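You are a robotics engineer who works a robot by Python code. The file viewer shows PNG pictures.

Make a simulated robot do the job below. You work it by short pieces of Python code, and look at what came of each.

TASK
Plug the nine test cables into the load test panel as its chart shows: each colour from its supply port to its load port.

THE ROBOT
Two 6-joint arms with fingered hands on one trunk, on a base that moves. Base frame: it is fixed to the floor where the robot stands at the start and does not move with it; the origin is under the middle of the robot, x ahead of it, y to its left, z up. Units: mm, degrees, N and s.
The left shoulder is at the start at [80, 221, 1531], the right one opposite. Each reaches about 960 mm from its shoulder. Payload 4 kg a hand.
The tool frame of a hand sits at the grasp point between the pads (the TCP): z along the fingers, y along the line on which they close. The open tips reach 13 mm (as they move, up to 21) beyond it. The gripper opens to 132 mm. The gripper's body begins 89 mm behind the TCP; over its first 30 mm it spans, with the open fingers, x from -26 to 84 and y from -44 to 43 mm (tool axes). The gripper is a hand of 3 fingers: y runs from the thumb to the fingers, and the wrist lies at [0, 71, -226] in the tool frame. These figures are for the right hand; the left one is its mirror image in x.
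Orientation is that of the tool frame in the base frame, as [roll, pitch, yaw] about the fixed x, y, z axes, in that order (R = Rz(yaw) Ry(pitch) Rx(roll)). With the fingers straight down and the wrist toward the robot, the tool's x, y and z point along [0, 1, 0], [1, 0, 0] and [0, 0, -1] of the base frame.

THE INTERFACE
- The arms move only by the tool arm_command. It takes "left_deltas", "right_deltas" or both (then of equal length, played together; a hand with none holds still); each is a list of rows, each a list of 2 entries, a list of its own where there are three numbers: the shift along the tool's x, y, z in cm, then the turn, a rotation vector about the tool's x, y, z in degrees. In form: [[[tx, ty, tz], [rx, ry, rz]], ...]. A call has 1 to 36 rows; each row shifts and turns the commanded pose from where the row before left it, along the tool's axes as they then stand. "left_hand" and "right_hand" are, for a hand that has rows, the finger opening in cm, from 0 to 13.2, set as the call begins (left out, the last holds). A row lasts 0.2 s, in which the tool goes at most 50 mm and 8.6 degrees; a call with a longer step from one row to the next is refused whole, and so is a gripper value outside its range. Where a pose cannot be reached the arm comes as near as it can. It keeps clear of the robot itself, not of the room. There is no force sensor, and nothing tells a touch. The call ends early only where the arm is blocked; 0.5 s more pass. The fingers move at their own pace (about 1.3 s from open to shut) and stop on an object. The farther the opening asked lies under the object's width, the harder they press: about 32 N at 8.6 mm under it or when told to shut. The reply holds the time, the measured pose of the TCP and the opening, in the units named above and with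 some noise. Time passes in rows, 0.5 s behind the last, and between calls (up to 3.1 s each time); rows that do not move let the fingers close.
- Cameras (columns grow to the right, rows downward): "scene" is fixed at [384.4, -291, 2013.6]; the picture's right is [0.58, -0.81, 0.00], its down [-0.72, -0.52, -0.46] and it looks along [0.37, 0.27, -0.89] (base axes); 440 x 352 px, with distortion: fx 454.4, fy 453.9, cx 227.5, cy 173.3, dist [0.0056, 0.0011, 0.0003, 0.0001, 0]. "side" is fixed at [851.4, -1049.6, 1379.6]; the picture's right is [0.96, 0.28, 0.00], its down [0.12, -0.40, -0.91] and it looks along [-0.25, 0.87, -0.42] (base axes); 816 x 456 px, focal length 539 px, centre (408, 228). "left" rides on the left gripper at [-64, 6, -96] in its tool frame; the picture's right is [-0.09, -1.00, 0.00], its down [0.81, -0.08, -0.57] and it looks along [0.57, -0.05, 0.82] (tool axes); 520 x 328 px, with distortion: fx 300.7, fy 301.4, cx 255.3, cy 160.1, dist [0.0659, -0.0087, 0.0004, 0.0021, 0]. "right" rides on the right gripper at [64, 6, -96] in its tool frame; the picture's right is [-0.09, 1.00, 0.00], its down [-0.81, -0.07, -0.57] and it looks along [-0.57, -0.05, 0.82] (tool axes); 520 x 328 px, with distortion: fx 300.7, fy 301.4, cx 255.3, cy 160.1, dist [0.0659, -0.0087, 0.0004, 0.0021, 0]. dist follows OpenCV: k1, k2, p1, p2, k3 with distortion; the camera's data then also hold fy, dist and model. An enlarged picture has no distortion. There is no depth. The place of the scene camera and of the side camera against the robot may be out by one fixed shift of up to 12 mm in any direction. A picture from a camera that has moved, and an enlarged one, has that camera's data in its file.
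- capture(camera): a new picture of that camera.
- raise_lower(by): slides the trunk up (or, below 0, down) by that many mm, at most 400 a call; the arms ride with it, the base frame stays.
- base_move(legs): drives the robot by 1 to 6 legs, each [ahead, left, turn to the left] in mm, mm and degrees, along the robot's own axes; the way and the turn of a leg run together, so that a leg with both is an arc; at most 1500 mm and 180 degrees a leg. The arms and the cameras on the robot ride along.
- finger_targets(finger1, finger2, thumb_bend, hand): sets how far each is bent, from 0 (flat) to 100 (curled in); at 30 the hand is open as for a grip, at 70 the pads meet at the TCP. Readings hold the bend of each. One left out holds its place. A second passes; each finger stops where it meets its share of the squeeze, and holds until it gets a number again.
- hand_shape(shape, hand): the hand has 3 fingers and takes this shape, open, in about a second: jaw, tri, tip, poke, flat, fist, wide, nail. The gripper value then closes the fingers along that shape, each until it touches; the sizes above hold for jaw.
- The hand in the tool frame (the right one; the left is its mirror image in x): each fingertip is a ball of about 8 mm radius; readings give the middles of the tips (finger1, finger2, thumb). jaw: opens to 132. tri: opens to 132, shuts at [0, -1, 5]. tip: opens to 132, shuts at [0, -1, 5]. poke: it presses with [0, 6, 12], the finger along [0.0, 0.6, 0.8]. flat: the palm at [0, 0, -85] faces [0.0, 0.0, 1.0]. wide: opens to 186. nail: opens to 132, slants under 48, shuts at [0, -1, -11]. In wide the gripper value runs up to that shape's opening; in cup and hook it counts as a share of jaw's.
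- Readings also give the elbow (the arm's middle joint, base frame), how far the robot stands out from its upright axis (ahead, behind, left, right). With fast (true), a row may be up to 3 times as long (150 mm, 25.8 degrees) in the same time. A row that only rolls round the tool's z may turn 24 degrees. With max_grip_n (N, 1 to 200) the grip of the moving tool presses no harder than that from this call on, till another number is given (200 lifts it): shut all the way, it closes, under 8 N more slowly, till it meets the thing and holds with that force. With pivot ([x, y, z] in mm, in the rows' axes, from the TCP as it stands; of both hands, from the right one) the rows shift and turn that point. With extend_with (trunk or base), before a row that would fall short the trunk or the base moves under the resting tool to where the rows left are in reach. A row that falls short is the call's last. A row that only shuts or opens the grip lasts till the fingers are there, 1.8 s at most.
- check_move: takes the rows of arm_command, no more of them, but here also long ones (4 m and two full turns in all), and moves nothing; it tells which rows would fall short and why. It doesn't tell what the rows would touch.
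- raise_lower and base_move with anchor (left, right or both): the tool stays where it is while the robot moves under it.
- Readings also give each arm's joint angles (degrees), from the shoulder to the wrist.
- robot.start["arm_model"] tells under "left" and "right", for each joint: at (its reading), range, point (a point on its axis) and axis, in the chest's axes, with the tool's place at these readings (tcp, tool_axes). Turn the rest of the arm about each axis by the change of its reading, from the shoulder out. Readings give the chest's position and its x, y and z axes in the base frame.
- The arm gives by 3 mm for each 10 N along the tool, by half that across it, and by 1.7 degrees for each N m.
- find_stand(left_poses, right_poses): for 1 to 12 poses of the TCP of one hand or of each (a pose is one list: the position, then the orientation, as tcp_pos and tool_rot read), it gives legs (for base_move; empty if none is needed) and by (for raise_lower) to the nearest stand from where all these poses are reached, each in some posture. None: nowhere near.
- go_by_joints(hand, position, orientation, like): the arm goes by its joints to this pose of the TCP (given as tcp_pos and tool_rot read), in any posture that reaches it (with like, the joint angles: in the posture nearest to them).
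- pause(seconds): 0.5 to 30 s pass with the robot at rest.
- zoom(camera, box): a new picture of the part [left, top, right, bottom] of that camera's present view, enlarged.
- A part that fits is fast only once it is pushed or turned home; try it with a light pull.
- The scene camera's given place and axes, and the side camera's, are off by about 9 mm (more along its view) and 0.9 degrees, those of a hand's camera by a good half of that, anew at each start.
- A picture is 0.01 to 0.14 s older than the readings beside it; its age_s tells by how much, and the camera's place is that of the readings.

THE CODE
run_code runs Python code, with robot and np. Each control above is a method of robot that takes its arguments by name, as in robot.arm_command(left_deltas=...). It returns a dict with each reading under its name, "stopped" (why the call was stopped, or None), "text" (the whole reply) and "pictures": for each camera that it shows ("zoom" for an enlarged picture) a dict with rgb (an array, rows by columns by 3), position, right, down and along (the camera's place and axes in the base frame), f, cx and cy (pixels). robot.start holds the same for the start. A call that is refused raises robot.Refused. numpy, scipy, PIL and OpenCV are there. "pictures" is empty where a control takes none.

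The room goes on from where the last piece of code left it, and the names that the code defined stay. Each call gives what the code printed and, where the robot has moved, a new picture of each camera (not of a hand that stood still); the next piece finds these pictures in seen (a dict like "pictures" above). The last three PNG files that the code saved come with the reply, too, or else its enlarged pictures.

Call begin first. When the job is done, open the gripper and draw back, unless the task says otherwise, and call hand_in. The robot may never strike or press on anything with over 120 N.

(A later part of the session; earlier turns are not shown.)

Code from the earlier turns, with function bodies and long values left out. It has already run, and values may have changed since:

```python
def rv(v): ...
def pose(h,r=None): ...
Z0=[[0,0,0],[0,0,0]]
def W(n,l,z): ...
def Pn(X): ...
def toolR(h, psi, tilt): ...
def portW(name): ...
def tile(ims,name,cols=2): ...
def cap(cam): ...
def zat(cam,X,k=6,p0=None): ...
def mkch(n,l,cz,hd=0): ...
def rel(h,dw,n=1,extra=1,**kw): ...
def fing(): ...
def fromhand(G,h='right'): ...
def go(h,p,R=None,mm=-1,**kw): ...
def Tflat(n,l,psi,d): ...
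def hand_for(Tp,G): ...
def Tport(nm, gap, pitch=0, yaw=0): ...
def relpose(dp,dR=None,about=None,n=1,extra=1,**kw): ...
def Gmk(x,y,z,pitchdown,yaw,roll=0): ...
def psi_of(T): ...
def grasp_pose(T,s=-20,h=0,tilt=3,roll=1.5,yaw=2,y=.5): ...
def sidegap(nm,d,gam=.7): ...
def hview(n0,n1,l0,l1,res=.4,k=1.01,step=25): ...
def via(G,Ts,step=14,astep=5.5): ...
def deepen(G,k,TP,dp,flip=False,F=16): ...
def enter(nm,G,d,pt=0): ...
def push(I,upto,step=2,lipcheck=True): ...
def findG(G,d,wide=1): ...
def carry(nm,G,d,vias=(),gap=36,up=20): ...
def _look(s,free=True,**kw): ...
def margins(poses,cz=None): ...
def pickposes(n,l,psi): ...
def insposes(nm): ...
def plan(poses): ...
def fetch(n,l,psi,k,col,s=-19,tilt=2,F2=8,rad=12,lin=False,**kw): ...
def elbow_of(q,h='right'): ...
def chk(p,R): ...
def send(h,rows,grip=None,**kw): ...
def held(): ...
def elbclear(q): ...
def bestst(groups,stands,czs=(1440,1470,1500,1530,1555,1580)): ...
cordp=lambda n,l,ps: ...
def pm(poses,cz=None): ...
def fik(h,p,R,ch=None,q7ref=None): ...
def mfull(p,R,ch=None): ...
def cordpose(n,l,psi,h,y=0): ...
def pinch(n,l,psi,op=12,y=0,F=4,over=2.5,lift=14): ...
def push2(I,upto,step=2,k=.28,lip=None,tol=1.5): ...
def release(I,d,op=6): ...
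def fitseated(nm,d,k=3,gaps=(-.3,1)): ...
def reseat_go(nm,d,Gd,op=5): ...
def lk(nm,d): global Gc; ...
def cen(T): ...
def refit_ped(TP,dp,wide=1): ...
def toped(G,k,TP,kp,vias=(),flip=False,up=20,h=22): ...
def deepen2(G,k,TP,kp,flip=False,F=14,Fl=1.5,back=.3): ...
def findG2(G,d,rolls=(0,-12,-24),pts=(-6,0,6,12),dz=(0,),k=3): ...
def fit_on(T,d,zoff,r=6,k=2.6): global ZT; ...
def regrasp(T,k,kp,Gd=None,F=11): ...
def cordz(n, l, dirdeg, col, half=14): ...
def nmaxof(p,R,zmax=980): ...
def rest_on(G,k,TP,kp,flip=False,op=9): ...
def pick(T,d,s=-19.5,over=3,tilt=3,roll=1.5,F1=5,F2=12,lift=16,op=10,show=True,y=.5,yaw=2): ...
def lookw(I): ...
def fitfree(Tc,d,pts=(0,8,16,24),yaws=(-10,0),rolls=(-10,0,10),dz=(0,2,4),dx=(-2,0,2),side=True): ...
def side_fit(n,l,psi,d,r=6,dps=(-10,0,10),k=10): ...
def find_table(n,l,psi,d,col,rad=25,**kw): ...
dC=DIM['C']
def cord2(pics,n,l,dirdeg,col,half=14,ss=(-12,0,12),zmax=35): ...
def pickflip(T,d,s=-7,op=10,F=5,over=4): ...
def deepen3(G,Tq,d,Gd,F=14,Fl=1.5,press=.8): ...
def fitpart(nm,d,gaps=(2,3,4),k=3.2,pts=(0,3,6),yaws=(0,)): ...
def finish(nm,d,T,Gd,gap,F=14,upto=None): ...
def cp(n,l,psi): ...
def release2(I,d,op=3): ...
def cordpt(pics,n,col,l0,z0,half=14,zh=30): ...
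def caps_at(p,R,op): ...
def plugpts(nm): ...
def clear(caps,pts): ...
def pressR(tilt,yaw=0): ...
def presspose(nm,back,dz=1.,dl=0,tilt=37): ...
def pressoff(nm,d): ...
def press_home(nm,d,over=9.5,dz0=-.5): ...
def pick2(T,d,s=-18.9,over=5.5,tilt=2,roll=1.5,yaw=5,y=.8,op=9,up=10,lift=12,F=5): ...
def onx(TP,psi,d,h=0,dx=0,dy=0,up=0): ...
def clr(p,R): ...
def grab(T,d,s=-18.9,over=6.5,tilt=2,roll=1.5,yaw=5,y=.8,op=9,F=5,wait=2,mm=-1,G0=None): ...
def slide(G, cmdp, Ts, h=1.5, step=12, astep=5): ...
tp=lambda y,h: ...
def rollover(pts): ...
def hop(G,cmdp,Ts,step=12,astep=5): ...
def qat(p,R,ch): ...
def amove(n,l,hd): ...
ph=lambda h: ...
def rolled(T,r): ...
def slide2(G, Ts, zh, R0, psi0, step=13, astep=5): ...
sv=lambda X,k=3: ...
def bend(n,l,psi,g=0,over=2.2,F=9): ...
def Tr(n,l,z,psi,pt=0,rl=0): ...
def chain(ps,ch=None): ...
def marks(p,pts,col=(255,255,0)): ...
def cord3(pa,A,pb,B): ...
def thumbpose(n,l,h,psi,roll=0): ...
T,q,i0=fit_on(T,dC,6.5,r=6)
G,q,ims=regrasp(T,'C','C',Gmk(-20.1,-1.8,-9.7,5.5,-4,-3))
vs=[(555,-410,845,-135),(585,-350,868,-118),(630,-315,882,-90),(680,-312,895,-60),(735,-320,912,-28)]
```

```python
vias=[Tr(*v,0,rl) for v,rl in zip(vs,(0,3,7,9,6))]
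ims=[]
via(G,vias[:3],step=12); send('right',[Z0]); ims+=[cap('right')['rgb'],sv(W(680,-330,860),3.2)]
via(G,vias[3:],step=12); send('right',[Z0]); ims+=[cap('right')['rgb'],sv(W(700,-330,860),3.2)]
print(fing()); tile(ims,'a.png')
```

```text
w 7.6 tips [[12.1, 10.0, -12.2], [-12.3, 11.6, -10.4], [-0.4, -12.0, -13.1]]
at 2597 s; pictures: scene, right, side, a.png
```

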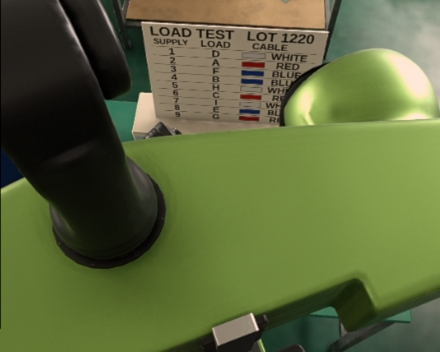

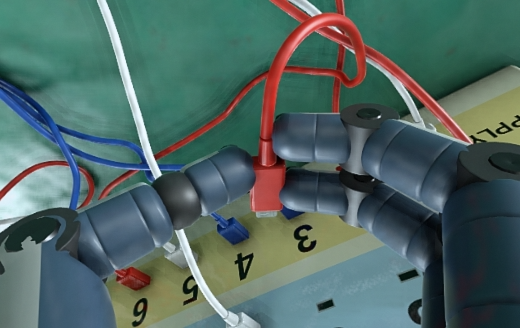

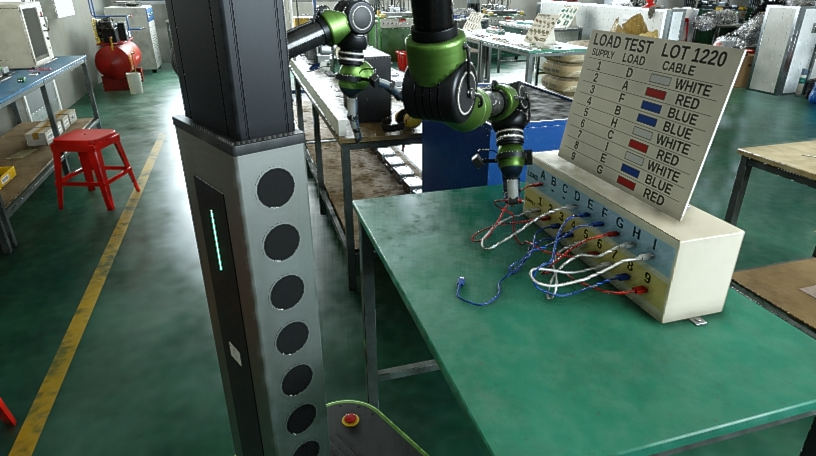

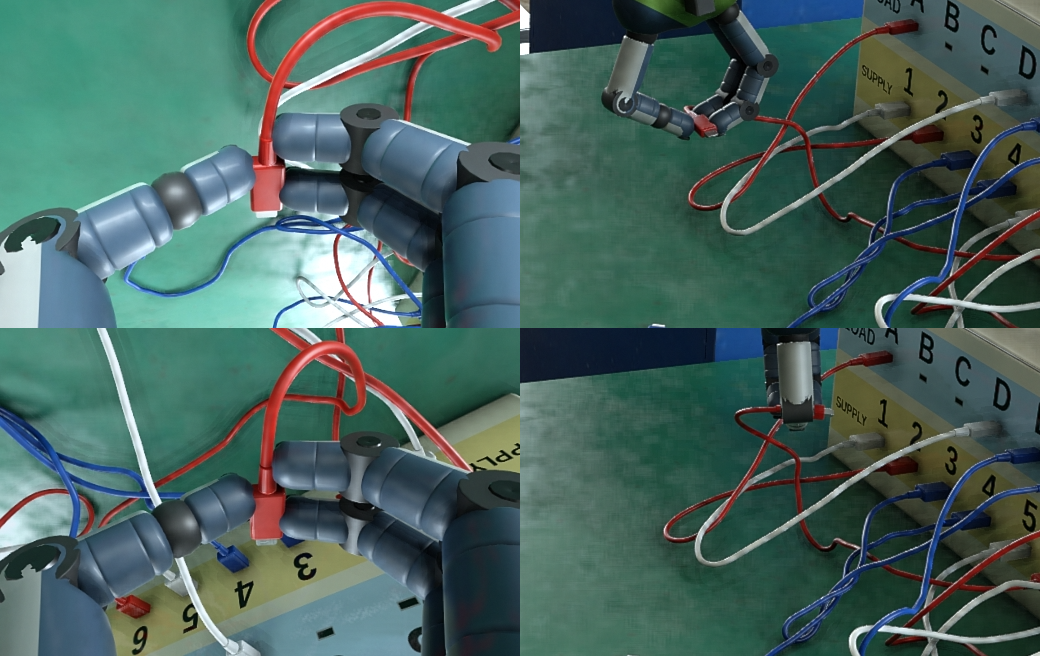

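```python
G1,im=carry('C',G,dC,[],up=0)
if G1 is not None:
    G=G1; I=enter('C',G,dC)
tile([im,sv(portW('C')+W(-50,0,-20),4),zat('right',portW('C')+W(-10,0,0),3)['rgb']],'a.png')
```

```text
inhand [-20.32  -1.5   -9.33] rot(roll,pitch,yaw in plug axes) [-3.53  7.62 -4.32] [0.98] w 7.6 tips [[12.1, 10.0, -12.2], [-12.3, 11.6, -10.4], [-0.4, -12.0, -13.1]]
Traceback (most recent call last):
  File "code83", line 3, in enter
    m=align(nm,G,d,d['T']+11,pitch=pt,it=1); G=m['G']
  File "code53", line 3, in align
    m=atport(nm,G,d,side=side)
  File "code61", line 58, in atport
    c,used=locate(nm); tp,tR=pose('right'); Rr=rv(c[3:]); tp2,tR2=tp+c[:3],Rr@tR
           ~~~~~~^^^^
  File "code61", line 29, in locate
    X=portW(n_); pw,ph=PS['s' if n_.isdigit() else 'l']; C=np.array([X+RP[:,1]*a*(pw/2)+[0,0,b*(ph/2)] for a in(-1,1) for b in(-1,1)]); uv=projf(p0,C)
                       ~~^^^^^^^^^^^^^^^^^^^^^^^^^^^^^^
KeyError: 'l'
at 2599 s; pictures: scene, right, side, 5353_zoom.png
```

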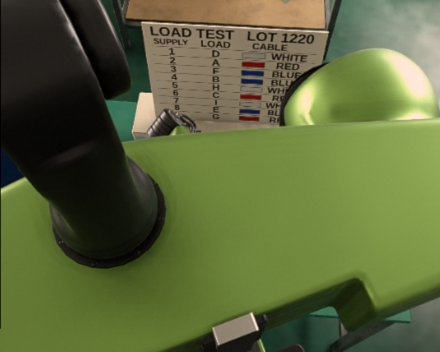

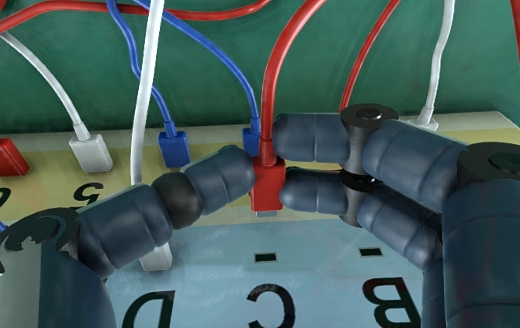

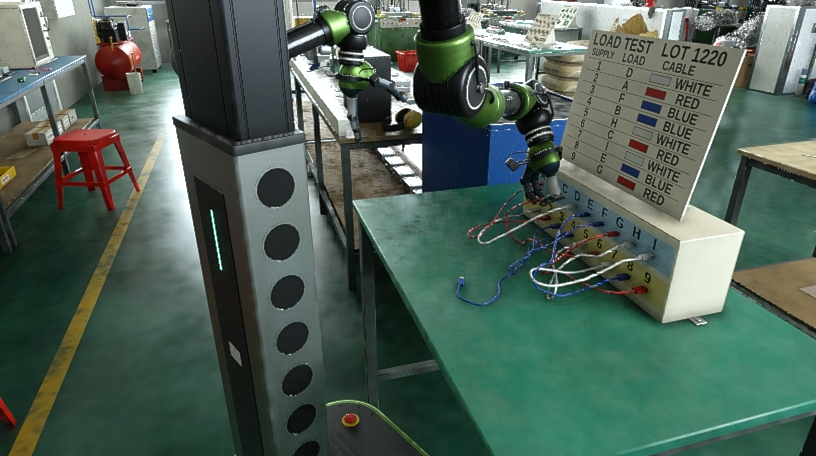

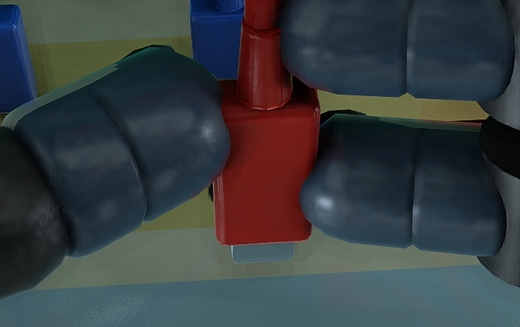

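```python
PS={'s':(13.2,5.7),'l':(9.5,3.6)}
I=enter('C',G,dC)
tile([sv(portW('C')+W(-50,0,-20),4),zat('right',portW('C')+W(-10,0,0),3)['rgb']],'a.png')
```

```text
t2599.0 tip-port [-31.7    0.37   0.37] ypr [-0.1 -0.9 -0.2] | G [-20.35  -1.51  -9.31] [-3.5  7.6 -4.4] CB [0.98] w 7.6
t2600.2 tip-port [-9.35  0.13 -0.1 ] ypr [-0.2 -0.   0.1] | G [-20.6   -1.51  -9.04] [-3.5  7.5 -4.5] C [0.98] w 7.6
c-9.8 tip [-9.4  0.1 -0.1] ypr [-0. -0.  0.] sh 5.7 G [-20.6  -1.5  -9. ] [-3.  7. -4.] 0.98 C
c-8.5 tip [-8.5 -0.2  0. ] ypr [-0.  0. -0.] sh 5.7 G [-20.6  -1.5  -9.1] [-3.  8. -4.] 1.0 C
c-5.4 tip [-4.7 -0.4 -0.7] ypr [-0.  0. -0.] sh 5.7 G [-20.6  -1.5  -9. ] [-4.  8. -4.] 1.0 C
c-3.0 tip [-2.7  0.1 -0.5] ypr [-0.  0. -0.] sh 5.7 G [-20.7  -1.5  -9. ] [-4.  7. -4.] 1.0 C
tilt 7.5 need 4.6
at 2602 s; pictures: scene, right, side, a.png
```

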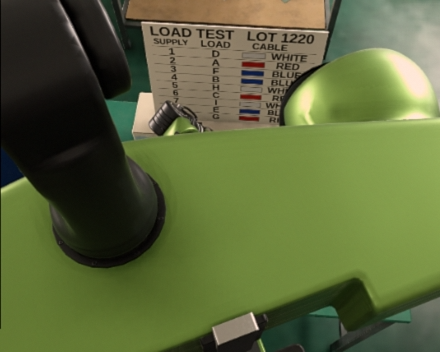

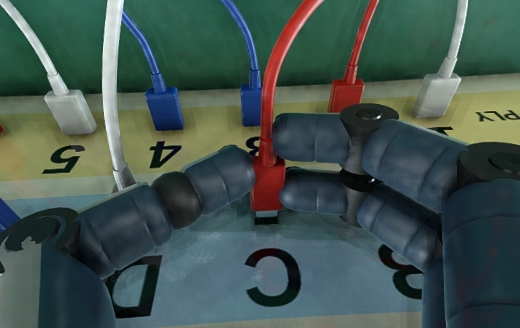

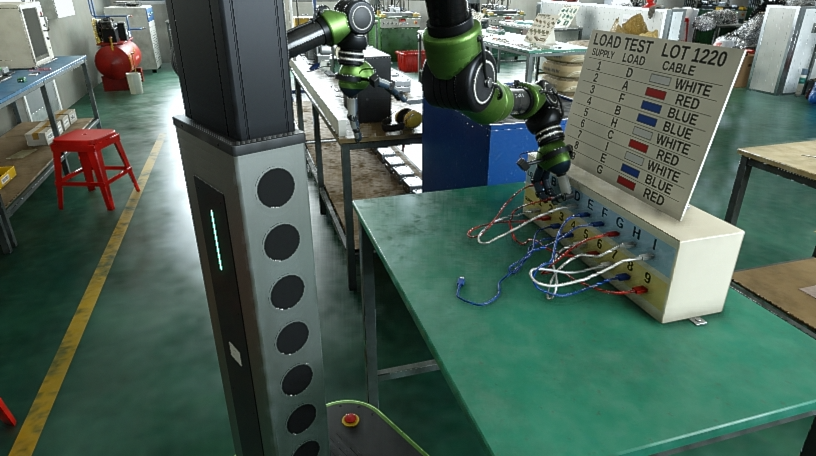

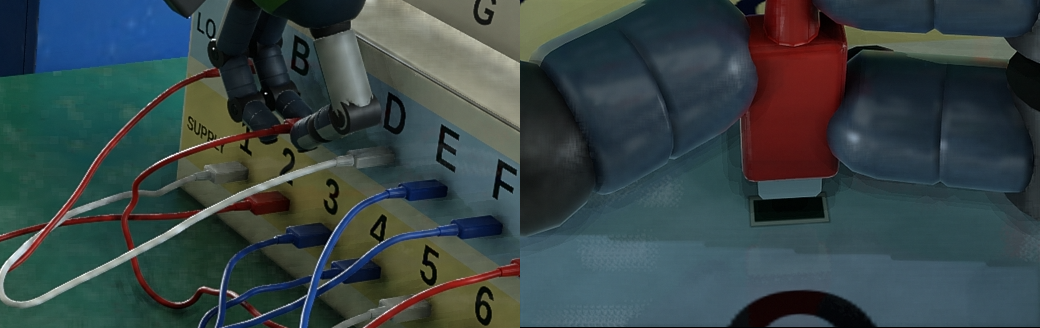

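```python
ok=push2(I,7.5); print(ok,I.dep); i0=zat('right',portW('C')+W(-10,0,0),3)['rgb']
if ok: ok=push2(I,15.5); print(ok,I.dep)
tile([i0,sv(portW('C')+W(-15,0,0),10),zat('right',portW('C')+W(-10,0,0),3)['rgb']],'a.png')
```

```text
c1.5 tip [ 1.7 -0.2 -1.2] ypr [-0.  1. -0.] sh 5.58 G [-20.4  -1.5  -9.3] [-4.  7. -4.] 0.91 C'
c3.5 tip [ 0.8 -0.4 -0. ] ypr [ 0.  0. -0.] sh 5.14 G [-19.9  -1.3  -9.4] [-4.  8. -4.] 0.96 C'
c5.5 tip [ 1.9 -0.4 -0.4] ypr [ 1.  1. -1.] sh 4.82 G [-19.4  -1.1  -9.8] [-4.  7. -4.] 0.95 C'
c7.5 tip [ 2.6 -0.4 -0.3] ypr [ 0.  0. -0.] sh 4.1 G [-19.   -1.3  -9.8] [-4.  7. -4.] 0.96 C'
True 2.2
c9.5 tip [ 3.4 -0.2 -0.7] ypr [ 1.  2. -0.] sh 3.74 G [-18.8  -0.9 -10.3] [-4.  6. -3.] 0.96 C'
c11.5 tip [ 4.8 -0.  -1.1] ypr [ 2.  1. -0.] sh 2.94 G [-18.3  -0.6 -10.3] [-4.  7. -2.] 0.95 C'
c13.5 tip [ 7.3  0.1 -1.1] ypr [ 1.  1. -1.] sh 1.7 G [-18.5  -0.8 -10.1] [-4.  6. -3.] 0.95 
c15.5 tip [ 7.7  0.1 -1.3] ypr [ 1.  2. -1.] sh 1.7 G [-18.5  -0.7  -9.9] [-4.  6. -4.] 0.98 
True 4.6
at 2606 s; pictures: scene, right, side, a.png
```

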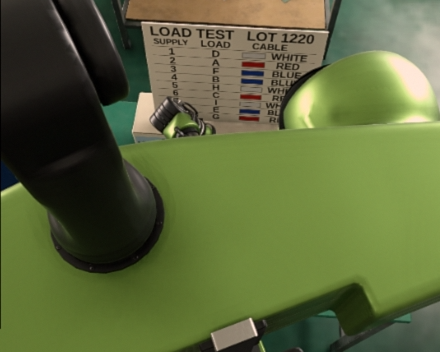

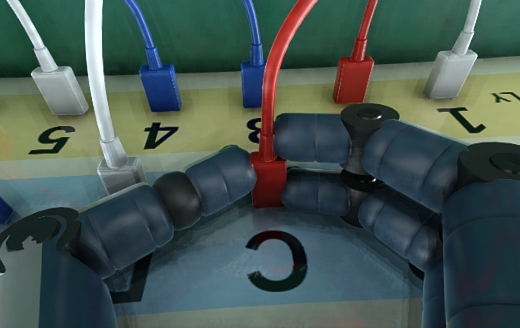

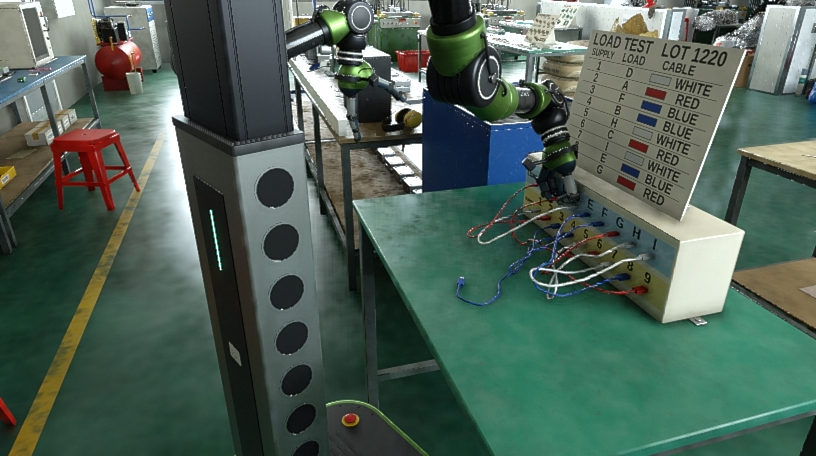

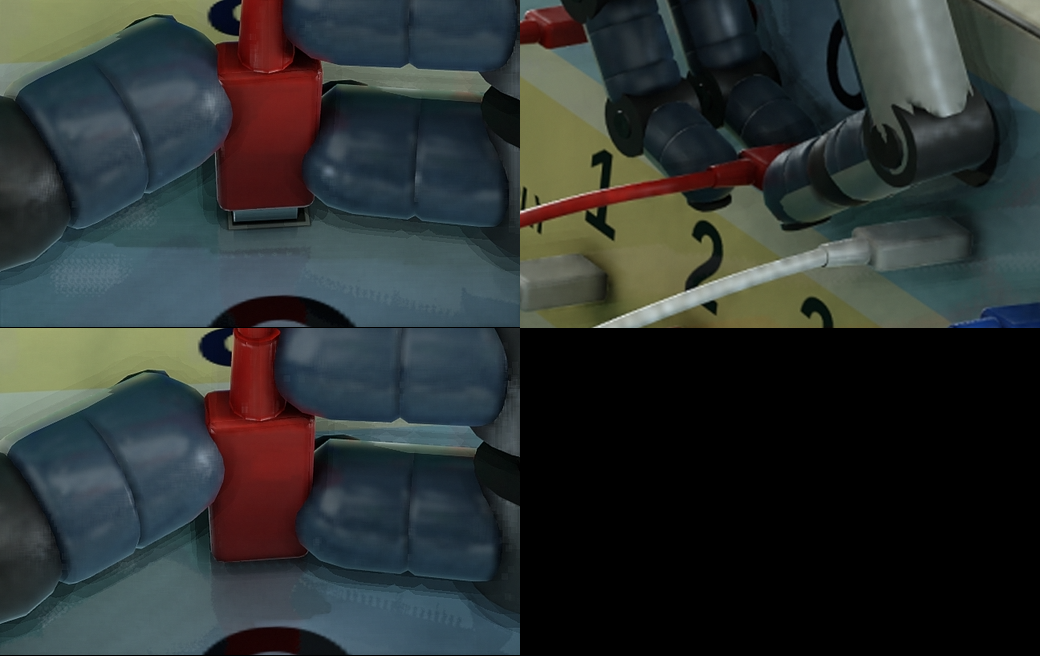

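```python
release(I,dC)
relpose(W(-30,20,8),n=4)
o=[sidegap(k,dC) for k in 'CDF']
tile([x[1] for x in o]+[sv(portW('C')+W(-80,0,-30),3)],'a.png')
```

```text
C side gap -0.82 dz -0.14 ] yaw -0.1 pitch(up+) -0.1 roll 0.1 [1.0]
D side gap -0.19 dz -0.24 5] yaw -0.7 pitch(up+) 1.2 roll 1.7 [0.86]
F side gap 0.19 dz -0.07 ] yaw -0.5 pitch(up+) -0.5 roll 0.5 [0.92]
at 2613 s; pictures: scene, right, side, a.png
```

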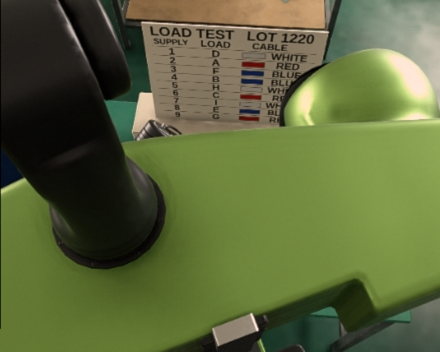

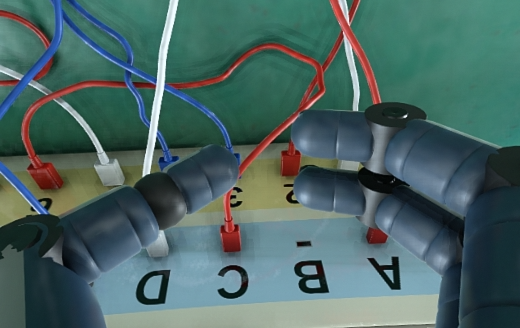

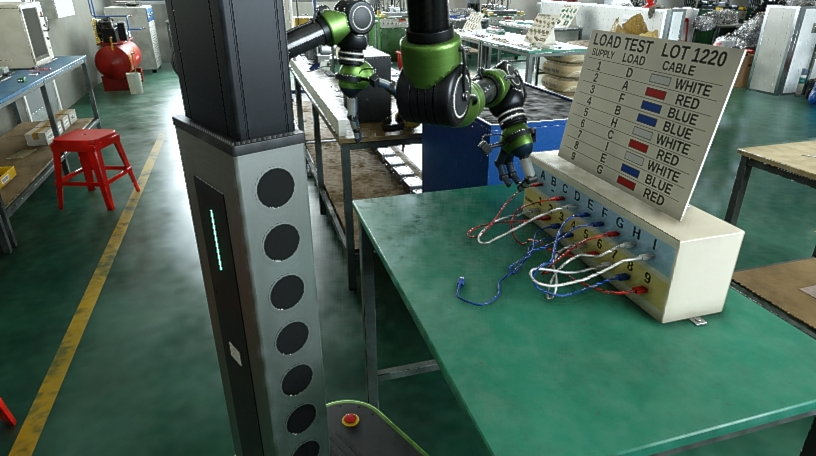

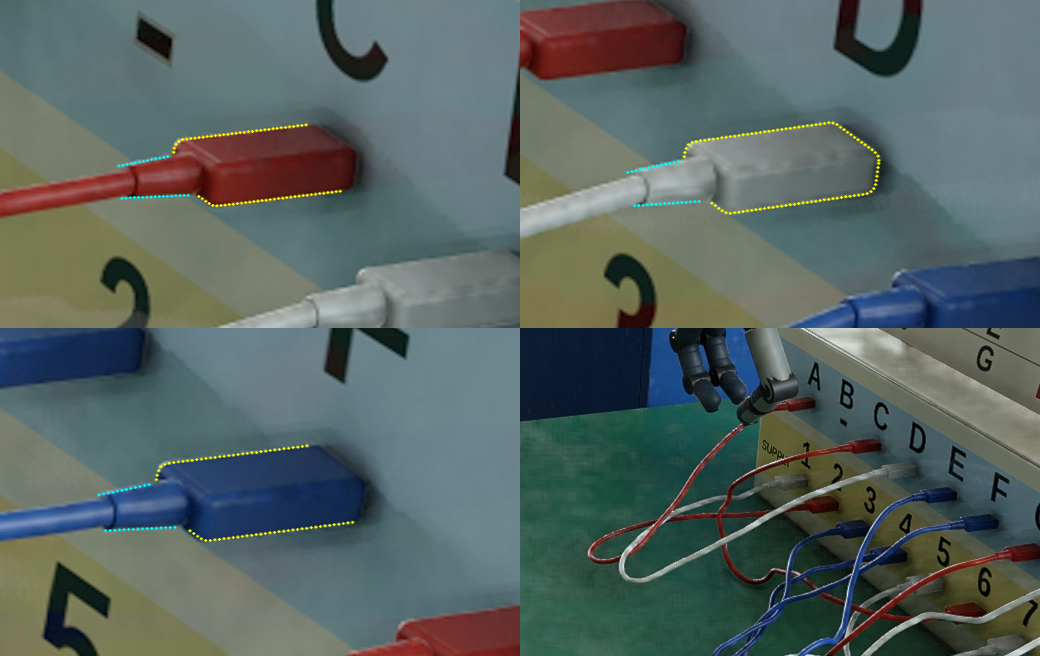

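```python
ps_=[(W(690,-330,935),toolR('right',-10,10)@rv([-8,0,0])),(W(640,-380,905),toolR('right',-50,6)@rv([-14,0,0])),(W(600,-420,890),toolR('right',-100,2)@rv([-12,0,0])),(W(590,-430,885),toolR('right',-125,2))]
print(chain(ps_))
for p,R in ps_: go('right',p,R,step=22,astep=7)
send('right',[Z0],grip=70)
send('right',[Z0]*2)
tile([hview(490,700,-570,-350,.45),sv(W(600,-450,803),3.6),sv(W(660,-430,810),8)],'a.png')
```

```text
[4, 1, 3, 10]
at 2622 s; pictures: scene, right, side, a.png
```

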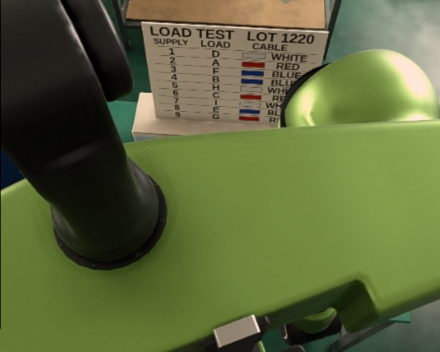

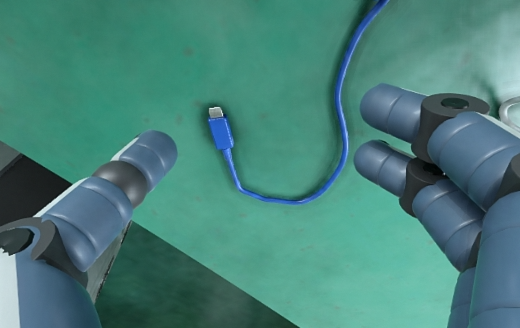

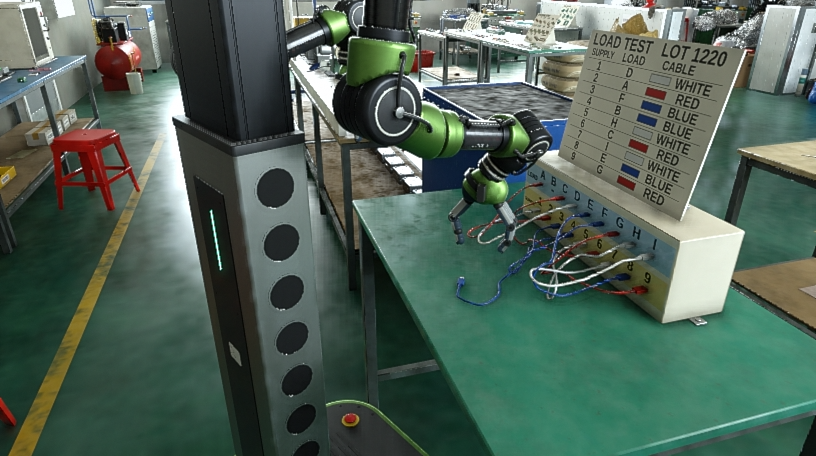

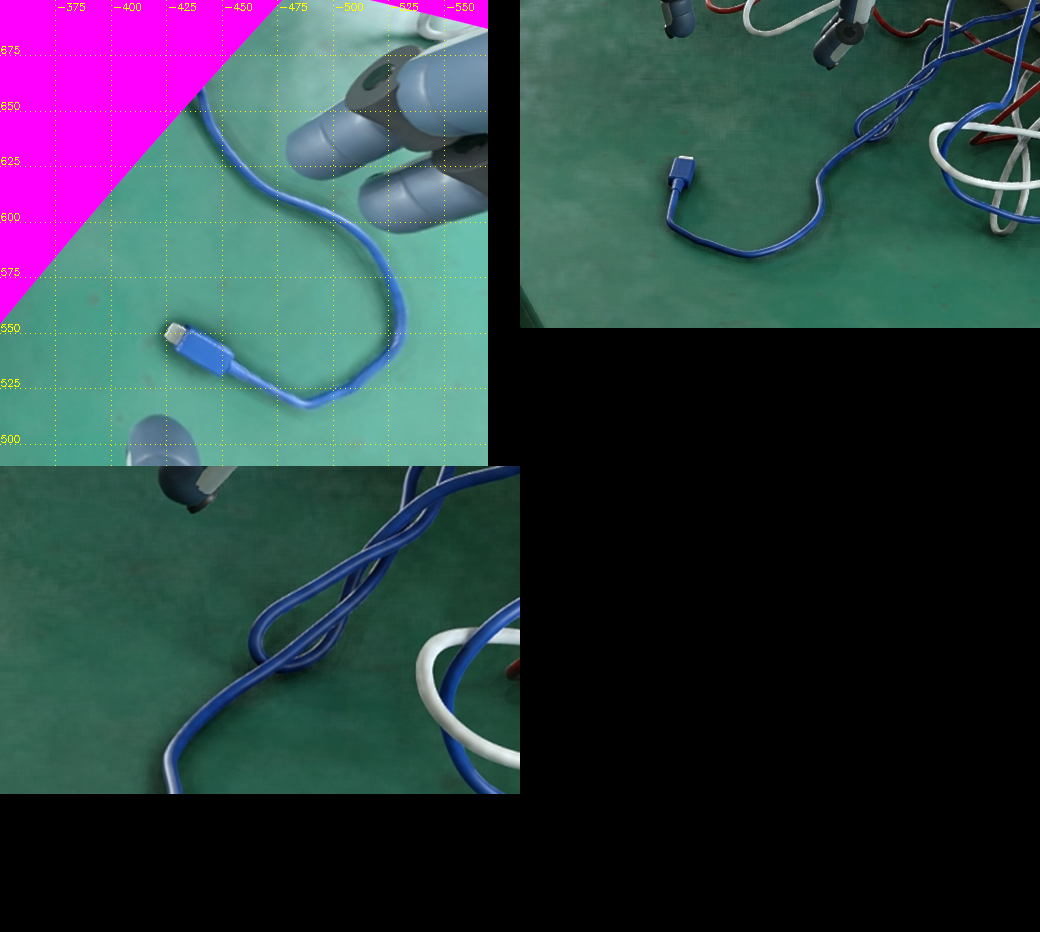

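```python
TB,q,i0=fit_on(Tflat(550,-431,60,dC),dC,0,r=6)
wp=[(550,-431,60),(570,-425,40),(590,-432,15),(603,-450,-10),(619,-497,-34)]
for st in (None,mkch(244.7,-424,1578,12.9),mkch(244.7,-424,1540,12.9),mkch(220,-424,1578,12.9),mkch(220,-400,1578,10)):
    print([qat(*grasp_pose(Tflat(*w,dC),-19.2,h,2,1.5,5,.8),st)[1] for w in wp for h in (-3,30)],[qat(*hand_for(Tport('B',g,0),Gmk(-20,-1.8,-9.2,7,-4,-6)),st)[1] for g in (36,0)])
print(qat(*grasp_pose(TB,-19.2,16,2,1.5,5,.8),None))
```

```text
on ped pos [ 548.43 -431.75  803.31] yaw 59.2 pitch(up+) 0.4 roll 0.0 [0.88] inhand [-23.21 -32.3   79.62] rot(roll,pitch,yaw in plug axes) [  -3.26    0.06 -175.7 ]
[30, 31, 29, 33, 26, 21, 18, 13, 15, 9] [17, 16]
[27, 31, 24, 29, 17, 19, 8, 11, 13, 7] [7, -7]
[32, 35, 29, 26, 19, 14, 10, 5, 6, 0] [13, 8]
[26, 30, 23, 28, 11, 19, 6, 10, 14, 8] [0, -14]
[27, 31, 24, 28, 14, 22, 7, 12, 14, 9] [3, -13]
(array([-42., -28.,   0.,  90., -45., -69., -68.]), 32)
at 2622 s; pictures: 5436_zoom.png
```

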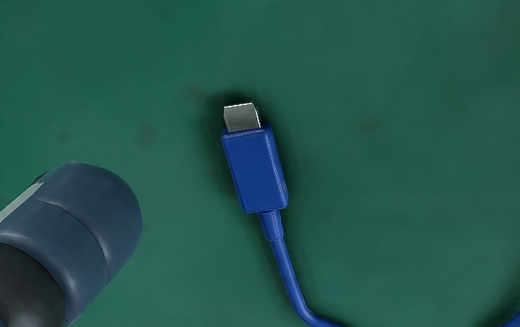

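```python
ps_=[(W(575,-440,850),toolR('right',-100,2)@rv([-8,0,0])),(W(560,-445,845),toolR('right',-50,2)@rv([-8,0,0])),(W(545,-445,840),toolR('right',10,2)@rv([-3,0,0])),grasp_pose(TB,-19.2,30,2,1.5,5,.8)]
print(chain(ps_))
send('right',[Z0],grip=21.5)
for p,R in ps_: go('right',p,R,step=22,astep=7.5)
send('right',[Z0]*2)
T1,G,cmdp,ims=grab(TB,dC,s=-19.0,over=5.5)
tile(ims+[sv(W(570,-460,803),4)],'a.png')
```

```text
[11, 9, 10, 21]
on ped pos [ 548.29 -434.09  803.25] yaw 59.2 pitch(up+) -0.2 roll 0.0 [0.91] inhand [-16.77  -1.74  10.78] rot(roll,pitch,yaw in plug axes) [ 1.35  2.3  -5.  ]
on ped pos [ 549.07 -432.77  803.29] yaw 59.3 pitch(up+) -0.1 roll -0.0 [0.97] inhand [-18.68  -1.91   0.31] rot(roll,pitch,yaw in plug axes) [ 1.3   2.18 -4.84]
on ped pos [ 549.82 -432.09  803.43] yaw 59.2 pitch(up+) 0.3 roll -0.0 [0.96] inhand [-20.01  -1.85  -3.85] rot(roll,pitch,yaw in plug axes) [ 1.68  1.56 -4.7 ]
down z 798.9
inhand [-18.84  -3.36  -5.35] rot(roll,pitch,yaw in plug axes) [ 1.15  1.8  -7.45] [0.95] w 8.8 tips [[12.3, 10.0, -12.4], [-11.9, 11.0, -10.8], [0.0, -12.6, -12.8]]
at 2637 s; pictures: scene, right, side, a.png
```

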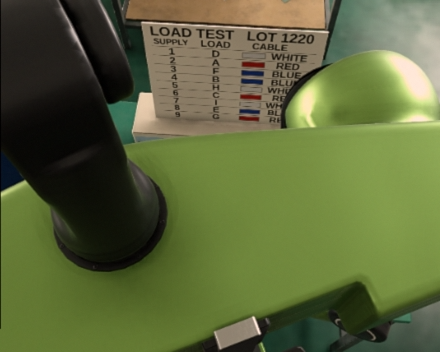

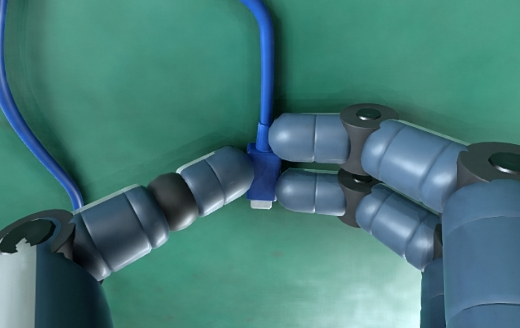

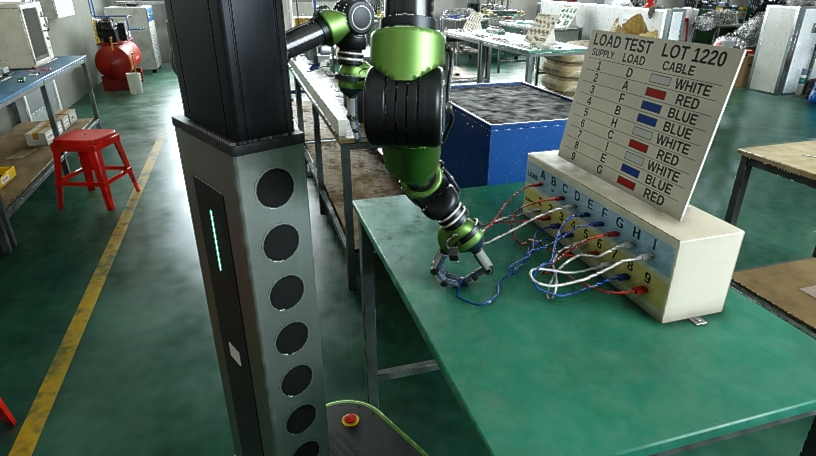

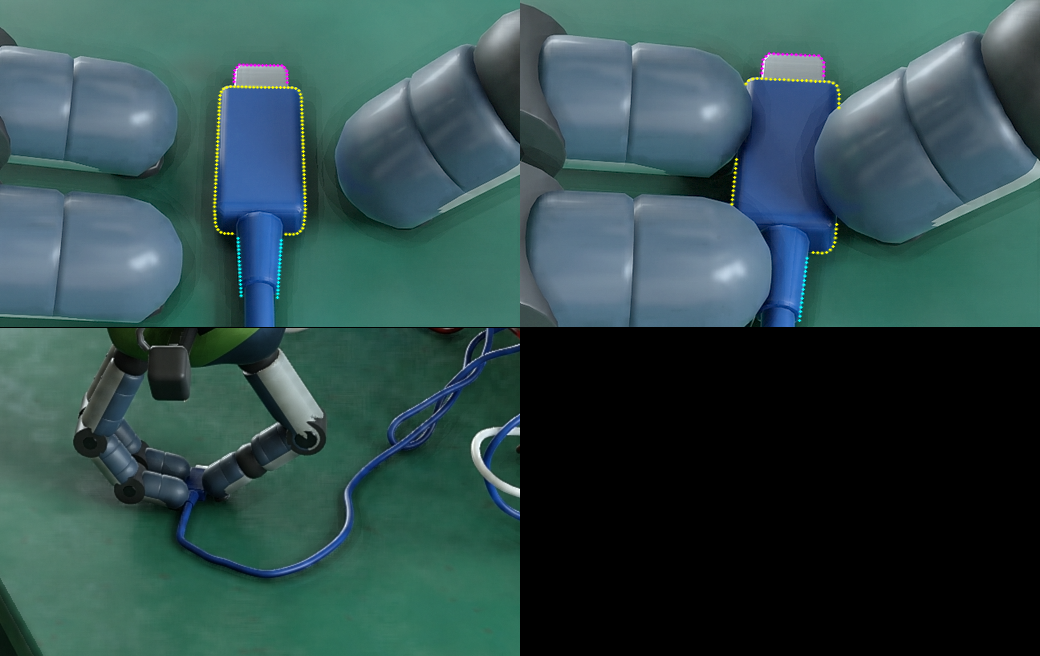

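```python
send('right',[Z0]*2,grip=0,max_grip_n=1.5)
rel('right',[0,0,-2],n=2); cmdp=(cmdp[0]+[0,0,-2],cmdp[1])
G1,q,i0=findG(G,dC,.8); print(Pn(pose('right')[0]))
send('right',[Z0]*2,grip=0,max_grip_n=5)
G,q,i1=findG(G1,dC,.8); print(Pn(pose('right')[0]))
tile([i0,i1],'a.png')
```

```text
inhand [-18.71  -3.33  -5.53] rot(roll,pitch,yaw in plug axes) [ 0.92  1.96 -7.44] [0.97] w 8.8 tips [[12.3, 10.0, -12.4], [-11.9, 11.0, -10.8], [0.0, -12.6, -12.8]]
[ 538.59 -447.66  796.3 ]
inhand [-18.68  -3.48  -5.77] rot(roll,pitch,yaw in plug axes) [ 0.95  1.93 -7.49] [0.92] w 9.1 tips [[12.3, 10.0, -12.4], [-11.5, 9.3, -11.2], [0.2, -13.6, -14.1]]
[ 538.42 -447.55  796.1 ]
at 2639 s; pictures: scene, side, a.png
```

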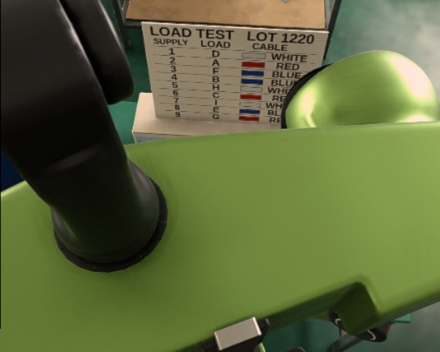

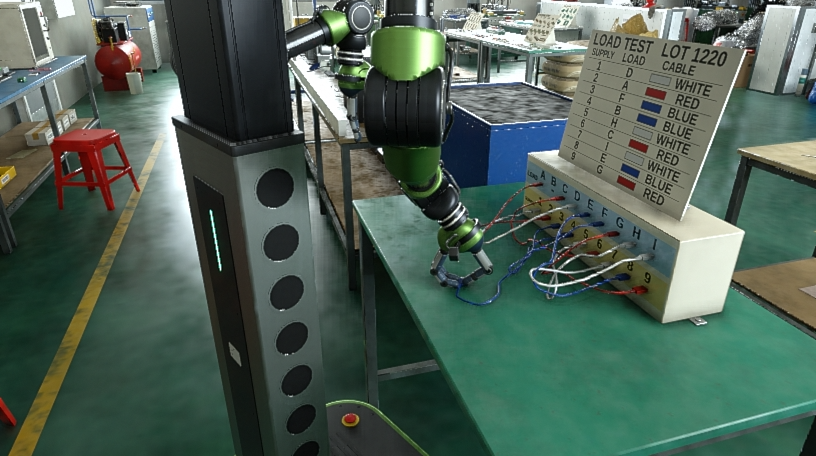

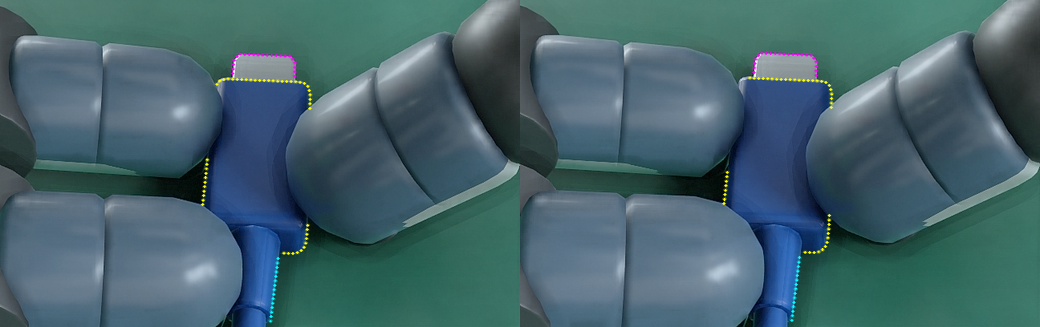

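```python
slide(G,cmdp,[Tflat(570,-425,40,dC),Tflat(588,-432,15,dC),Tflat(598,-447,-8,dC)],h=1.5,step=8,astep=4)
G2,q,im=findG(G,dC,.8)
tile([im,sv(W(590,-460,803),4),hview(520,680,-550,-390,.4)],'a.png')
```

```text
[ 579.12 -444.11  798.7 ] w 6.1 tips [[13.0, 9.4, -10.6], [-11.9, 10.4, -11.1], [-0.1, -12.9, -11.4]]
inhand [-18.43  -3.09  -4.7 ] rot(roll,pitch,yaw in plug axes) [ 0.69  1.31 -7.25] [0.95] w 6.1 tips [[13.0, 9.4, -10.6], [-11.9, 10.4, -11.1], [-0.1, -12.9, -11.4]]
at 2644 s; pictures: scene, right, side, a.png
```

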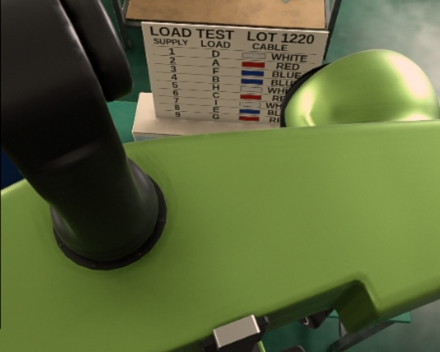

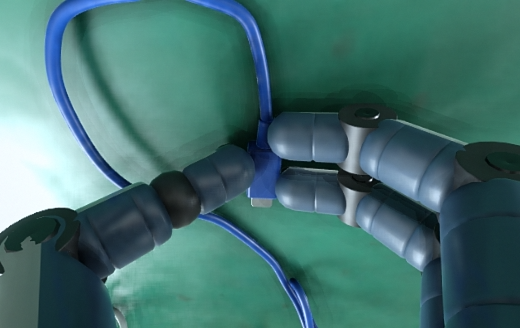

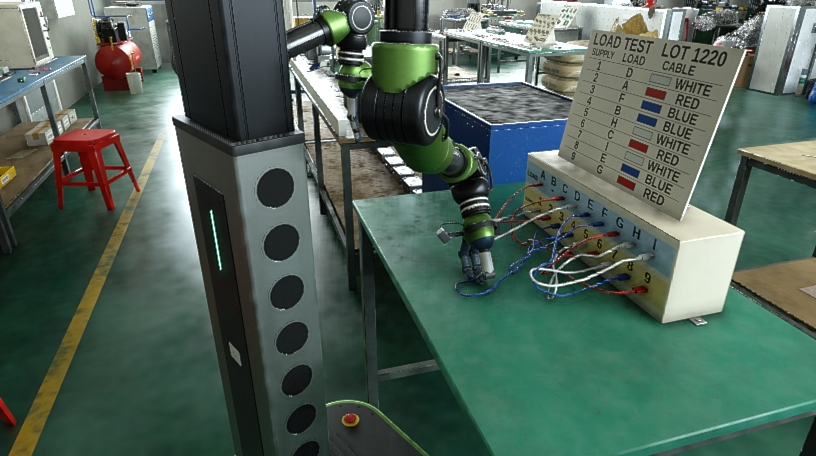

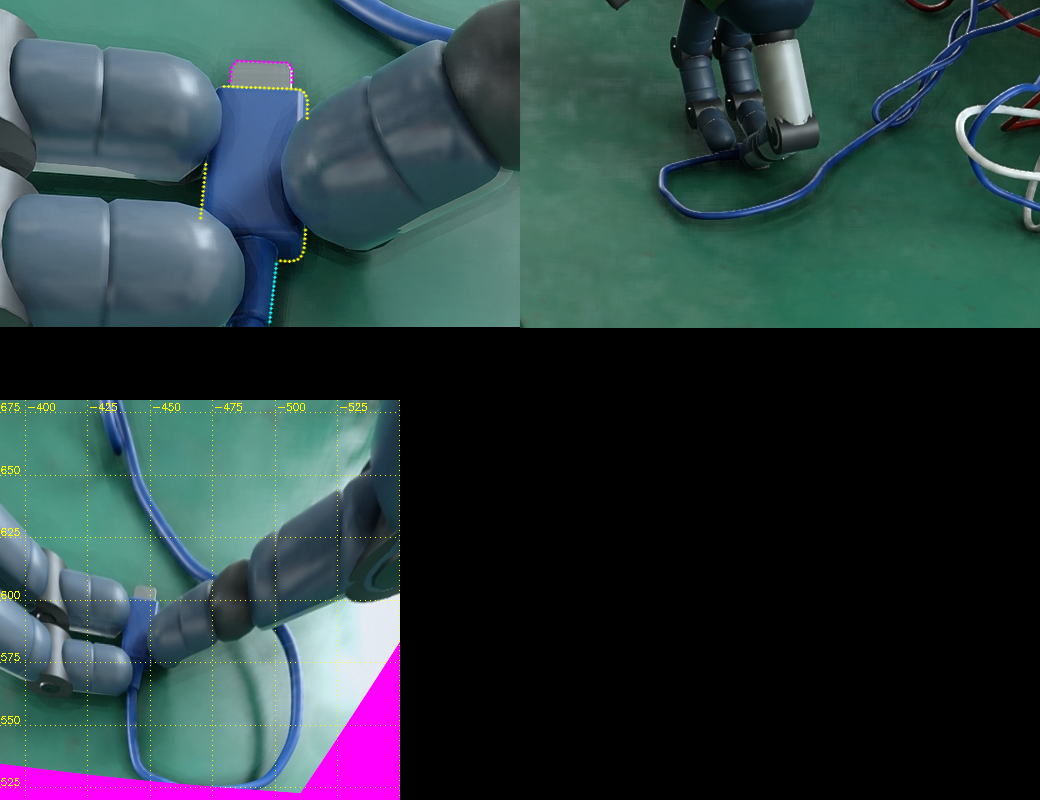

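```python
G=G2; p0,R0=pose('right'); psi0=psi_of(fromhand(G))
slide2(G,[Tflat(603,-447,-30,dC),Tflat(606,-448,-52,dC)],p0[2]-.5,R0,psi0,step=8,astep=3.5)
G2,q,i0=findG(G,dC,.8)
tile([i0,sv(W(590,-460,803),4),hview(540,690,-540,-380,.35)],'a.png')
```

```text
[ 597.29 -432.15  797.6 ] w 6.1 tips [[13.0, 9.4, -10.6], [-11.9, 10.4, -11.1], [-0.1, -12.9, -11.4]]
inhand [-18.64  -2.92  -3.85] rot(roll,pitch,yaw in plug axes) [ 2.7   2.7  -6.03] [0.93] w 6.1 tips [[13.0, 9.4, -10.6], [-11.9, 10.4, -11.1], [-0.1, -12.9, -11.4]]
at 2648 s; pictures: scene, right, side, a.png
```

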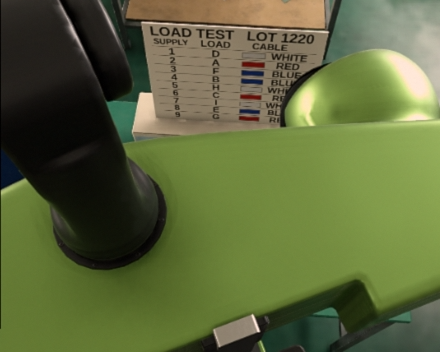

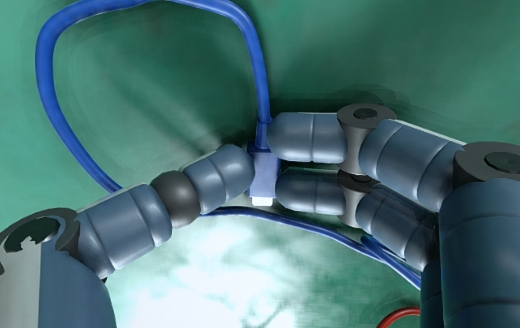

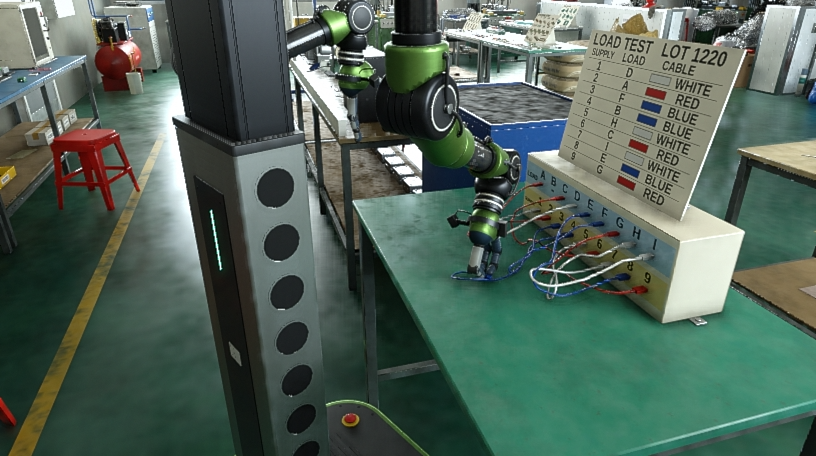

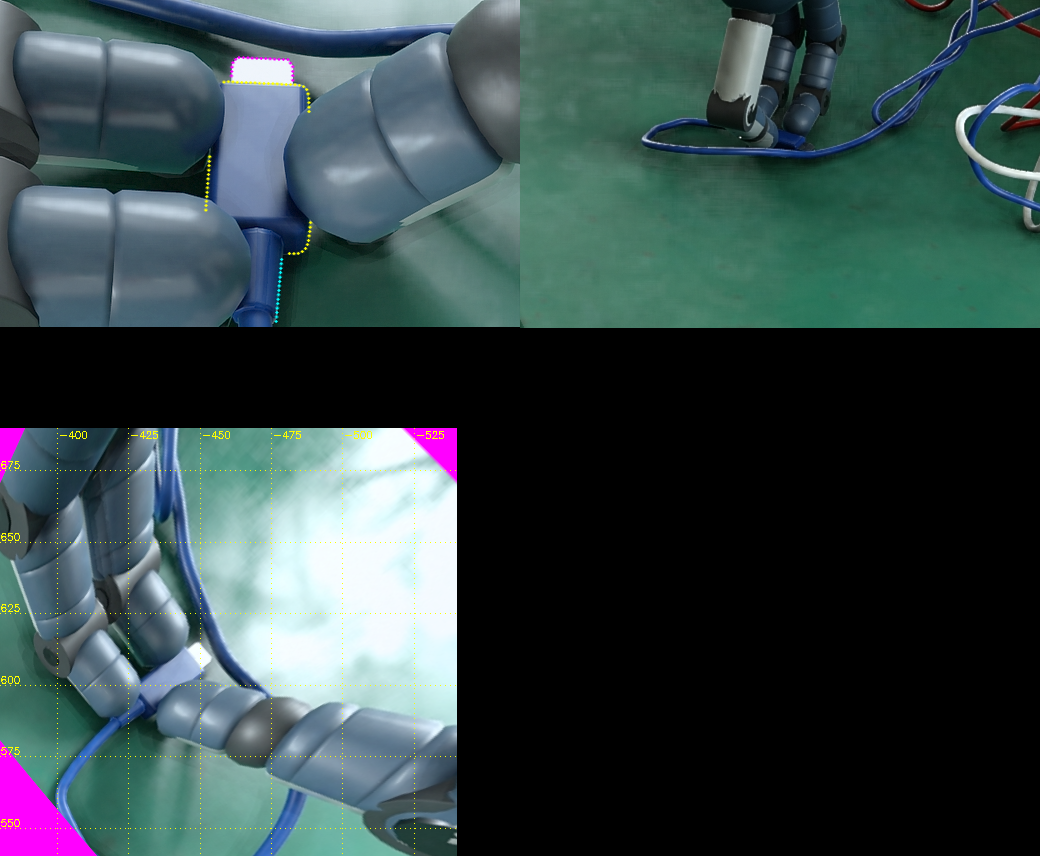

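```python
send('right',[Z0]*2,grip=0,max_grip_n=1.2)
rel('right',[0,0,-3.5],n=3)
G1,q,i0=findG(G2,dC,.8); print(Pn(pose('right')[0]))
tile([i0,sv(W(605,-455,803),9)],'a.png')
```

```text
inhand [-18.54  -2.64  -4.66] rot(roll,pitch,yaw in plug axes) [ 2.33  2.48 -6.92] [0.95] w 6.8 tips [[11.9, 9.1, -12.4], [-12.0, 11.0, -10.9], [-0.6, -13.9, -13.7]]
[ 596.14 -433.79  798.4 ]
at 2649 s; pictures: scene, side, a.png
```

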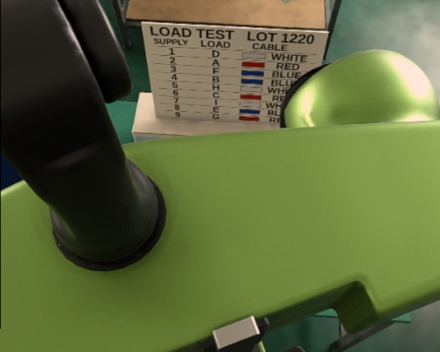

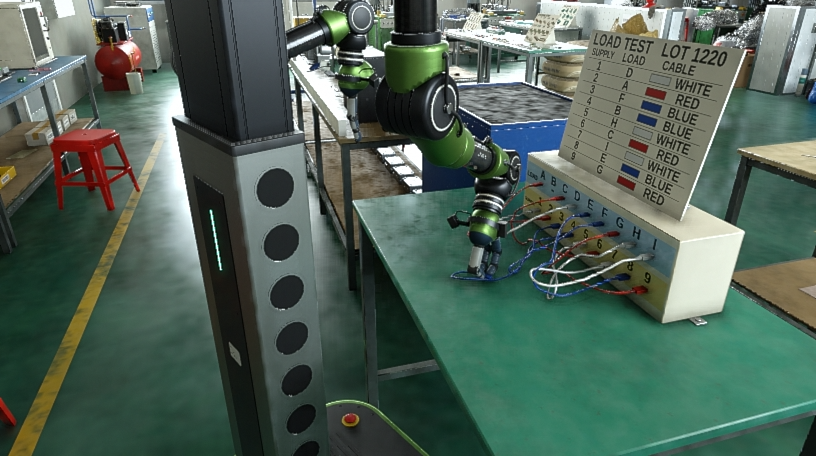

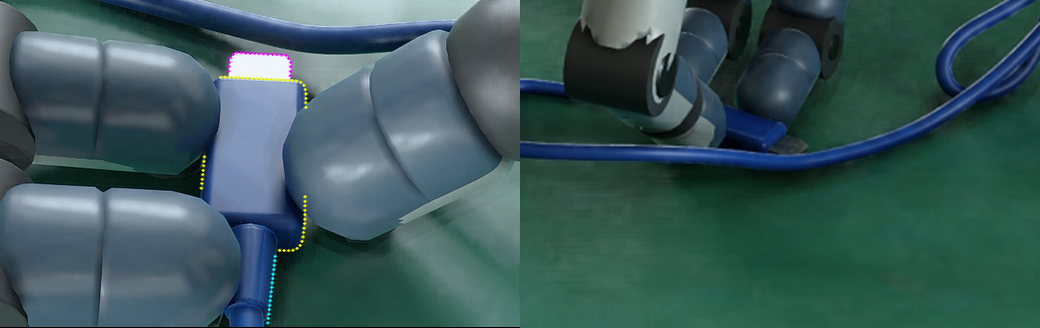

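```python
Tc=fromhand(G1); Tc=Tflat(*Pn(Tc[0])[:2],psi_of(Tc),dC)
send('right',[Z0]*2,grip=dC['W']+3,max_grip_n=200)
T,q,i0=fit_on(Tc,dC,0,r=6); print(Pn(pose('right')[0]),fing())
tile([i0,sv(W(605,-455,803),9),cap('right')['rgb']],'a.png')
```

```text
on ped pos [ 610.27 -444.76  803.22] yaw -34.1 pitch(up+) -0.2 roll -0.1 [0.98] inhand [-18.06   1.2   -5.8 ] rot(roll,pitch,yaw in plug axes) [ 1.75  2.16 10.76]
[ 596.65 -433.16  796.8 ] w 16.6 tips [[12.8, 14.9, -11.3], [-11.7, 13.8, -10.7], [0.3, -17.3, -12.2]]
at 2651 s; pictures: scene, right, side, a.png
```

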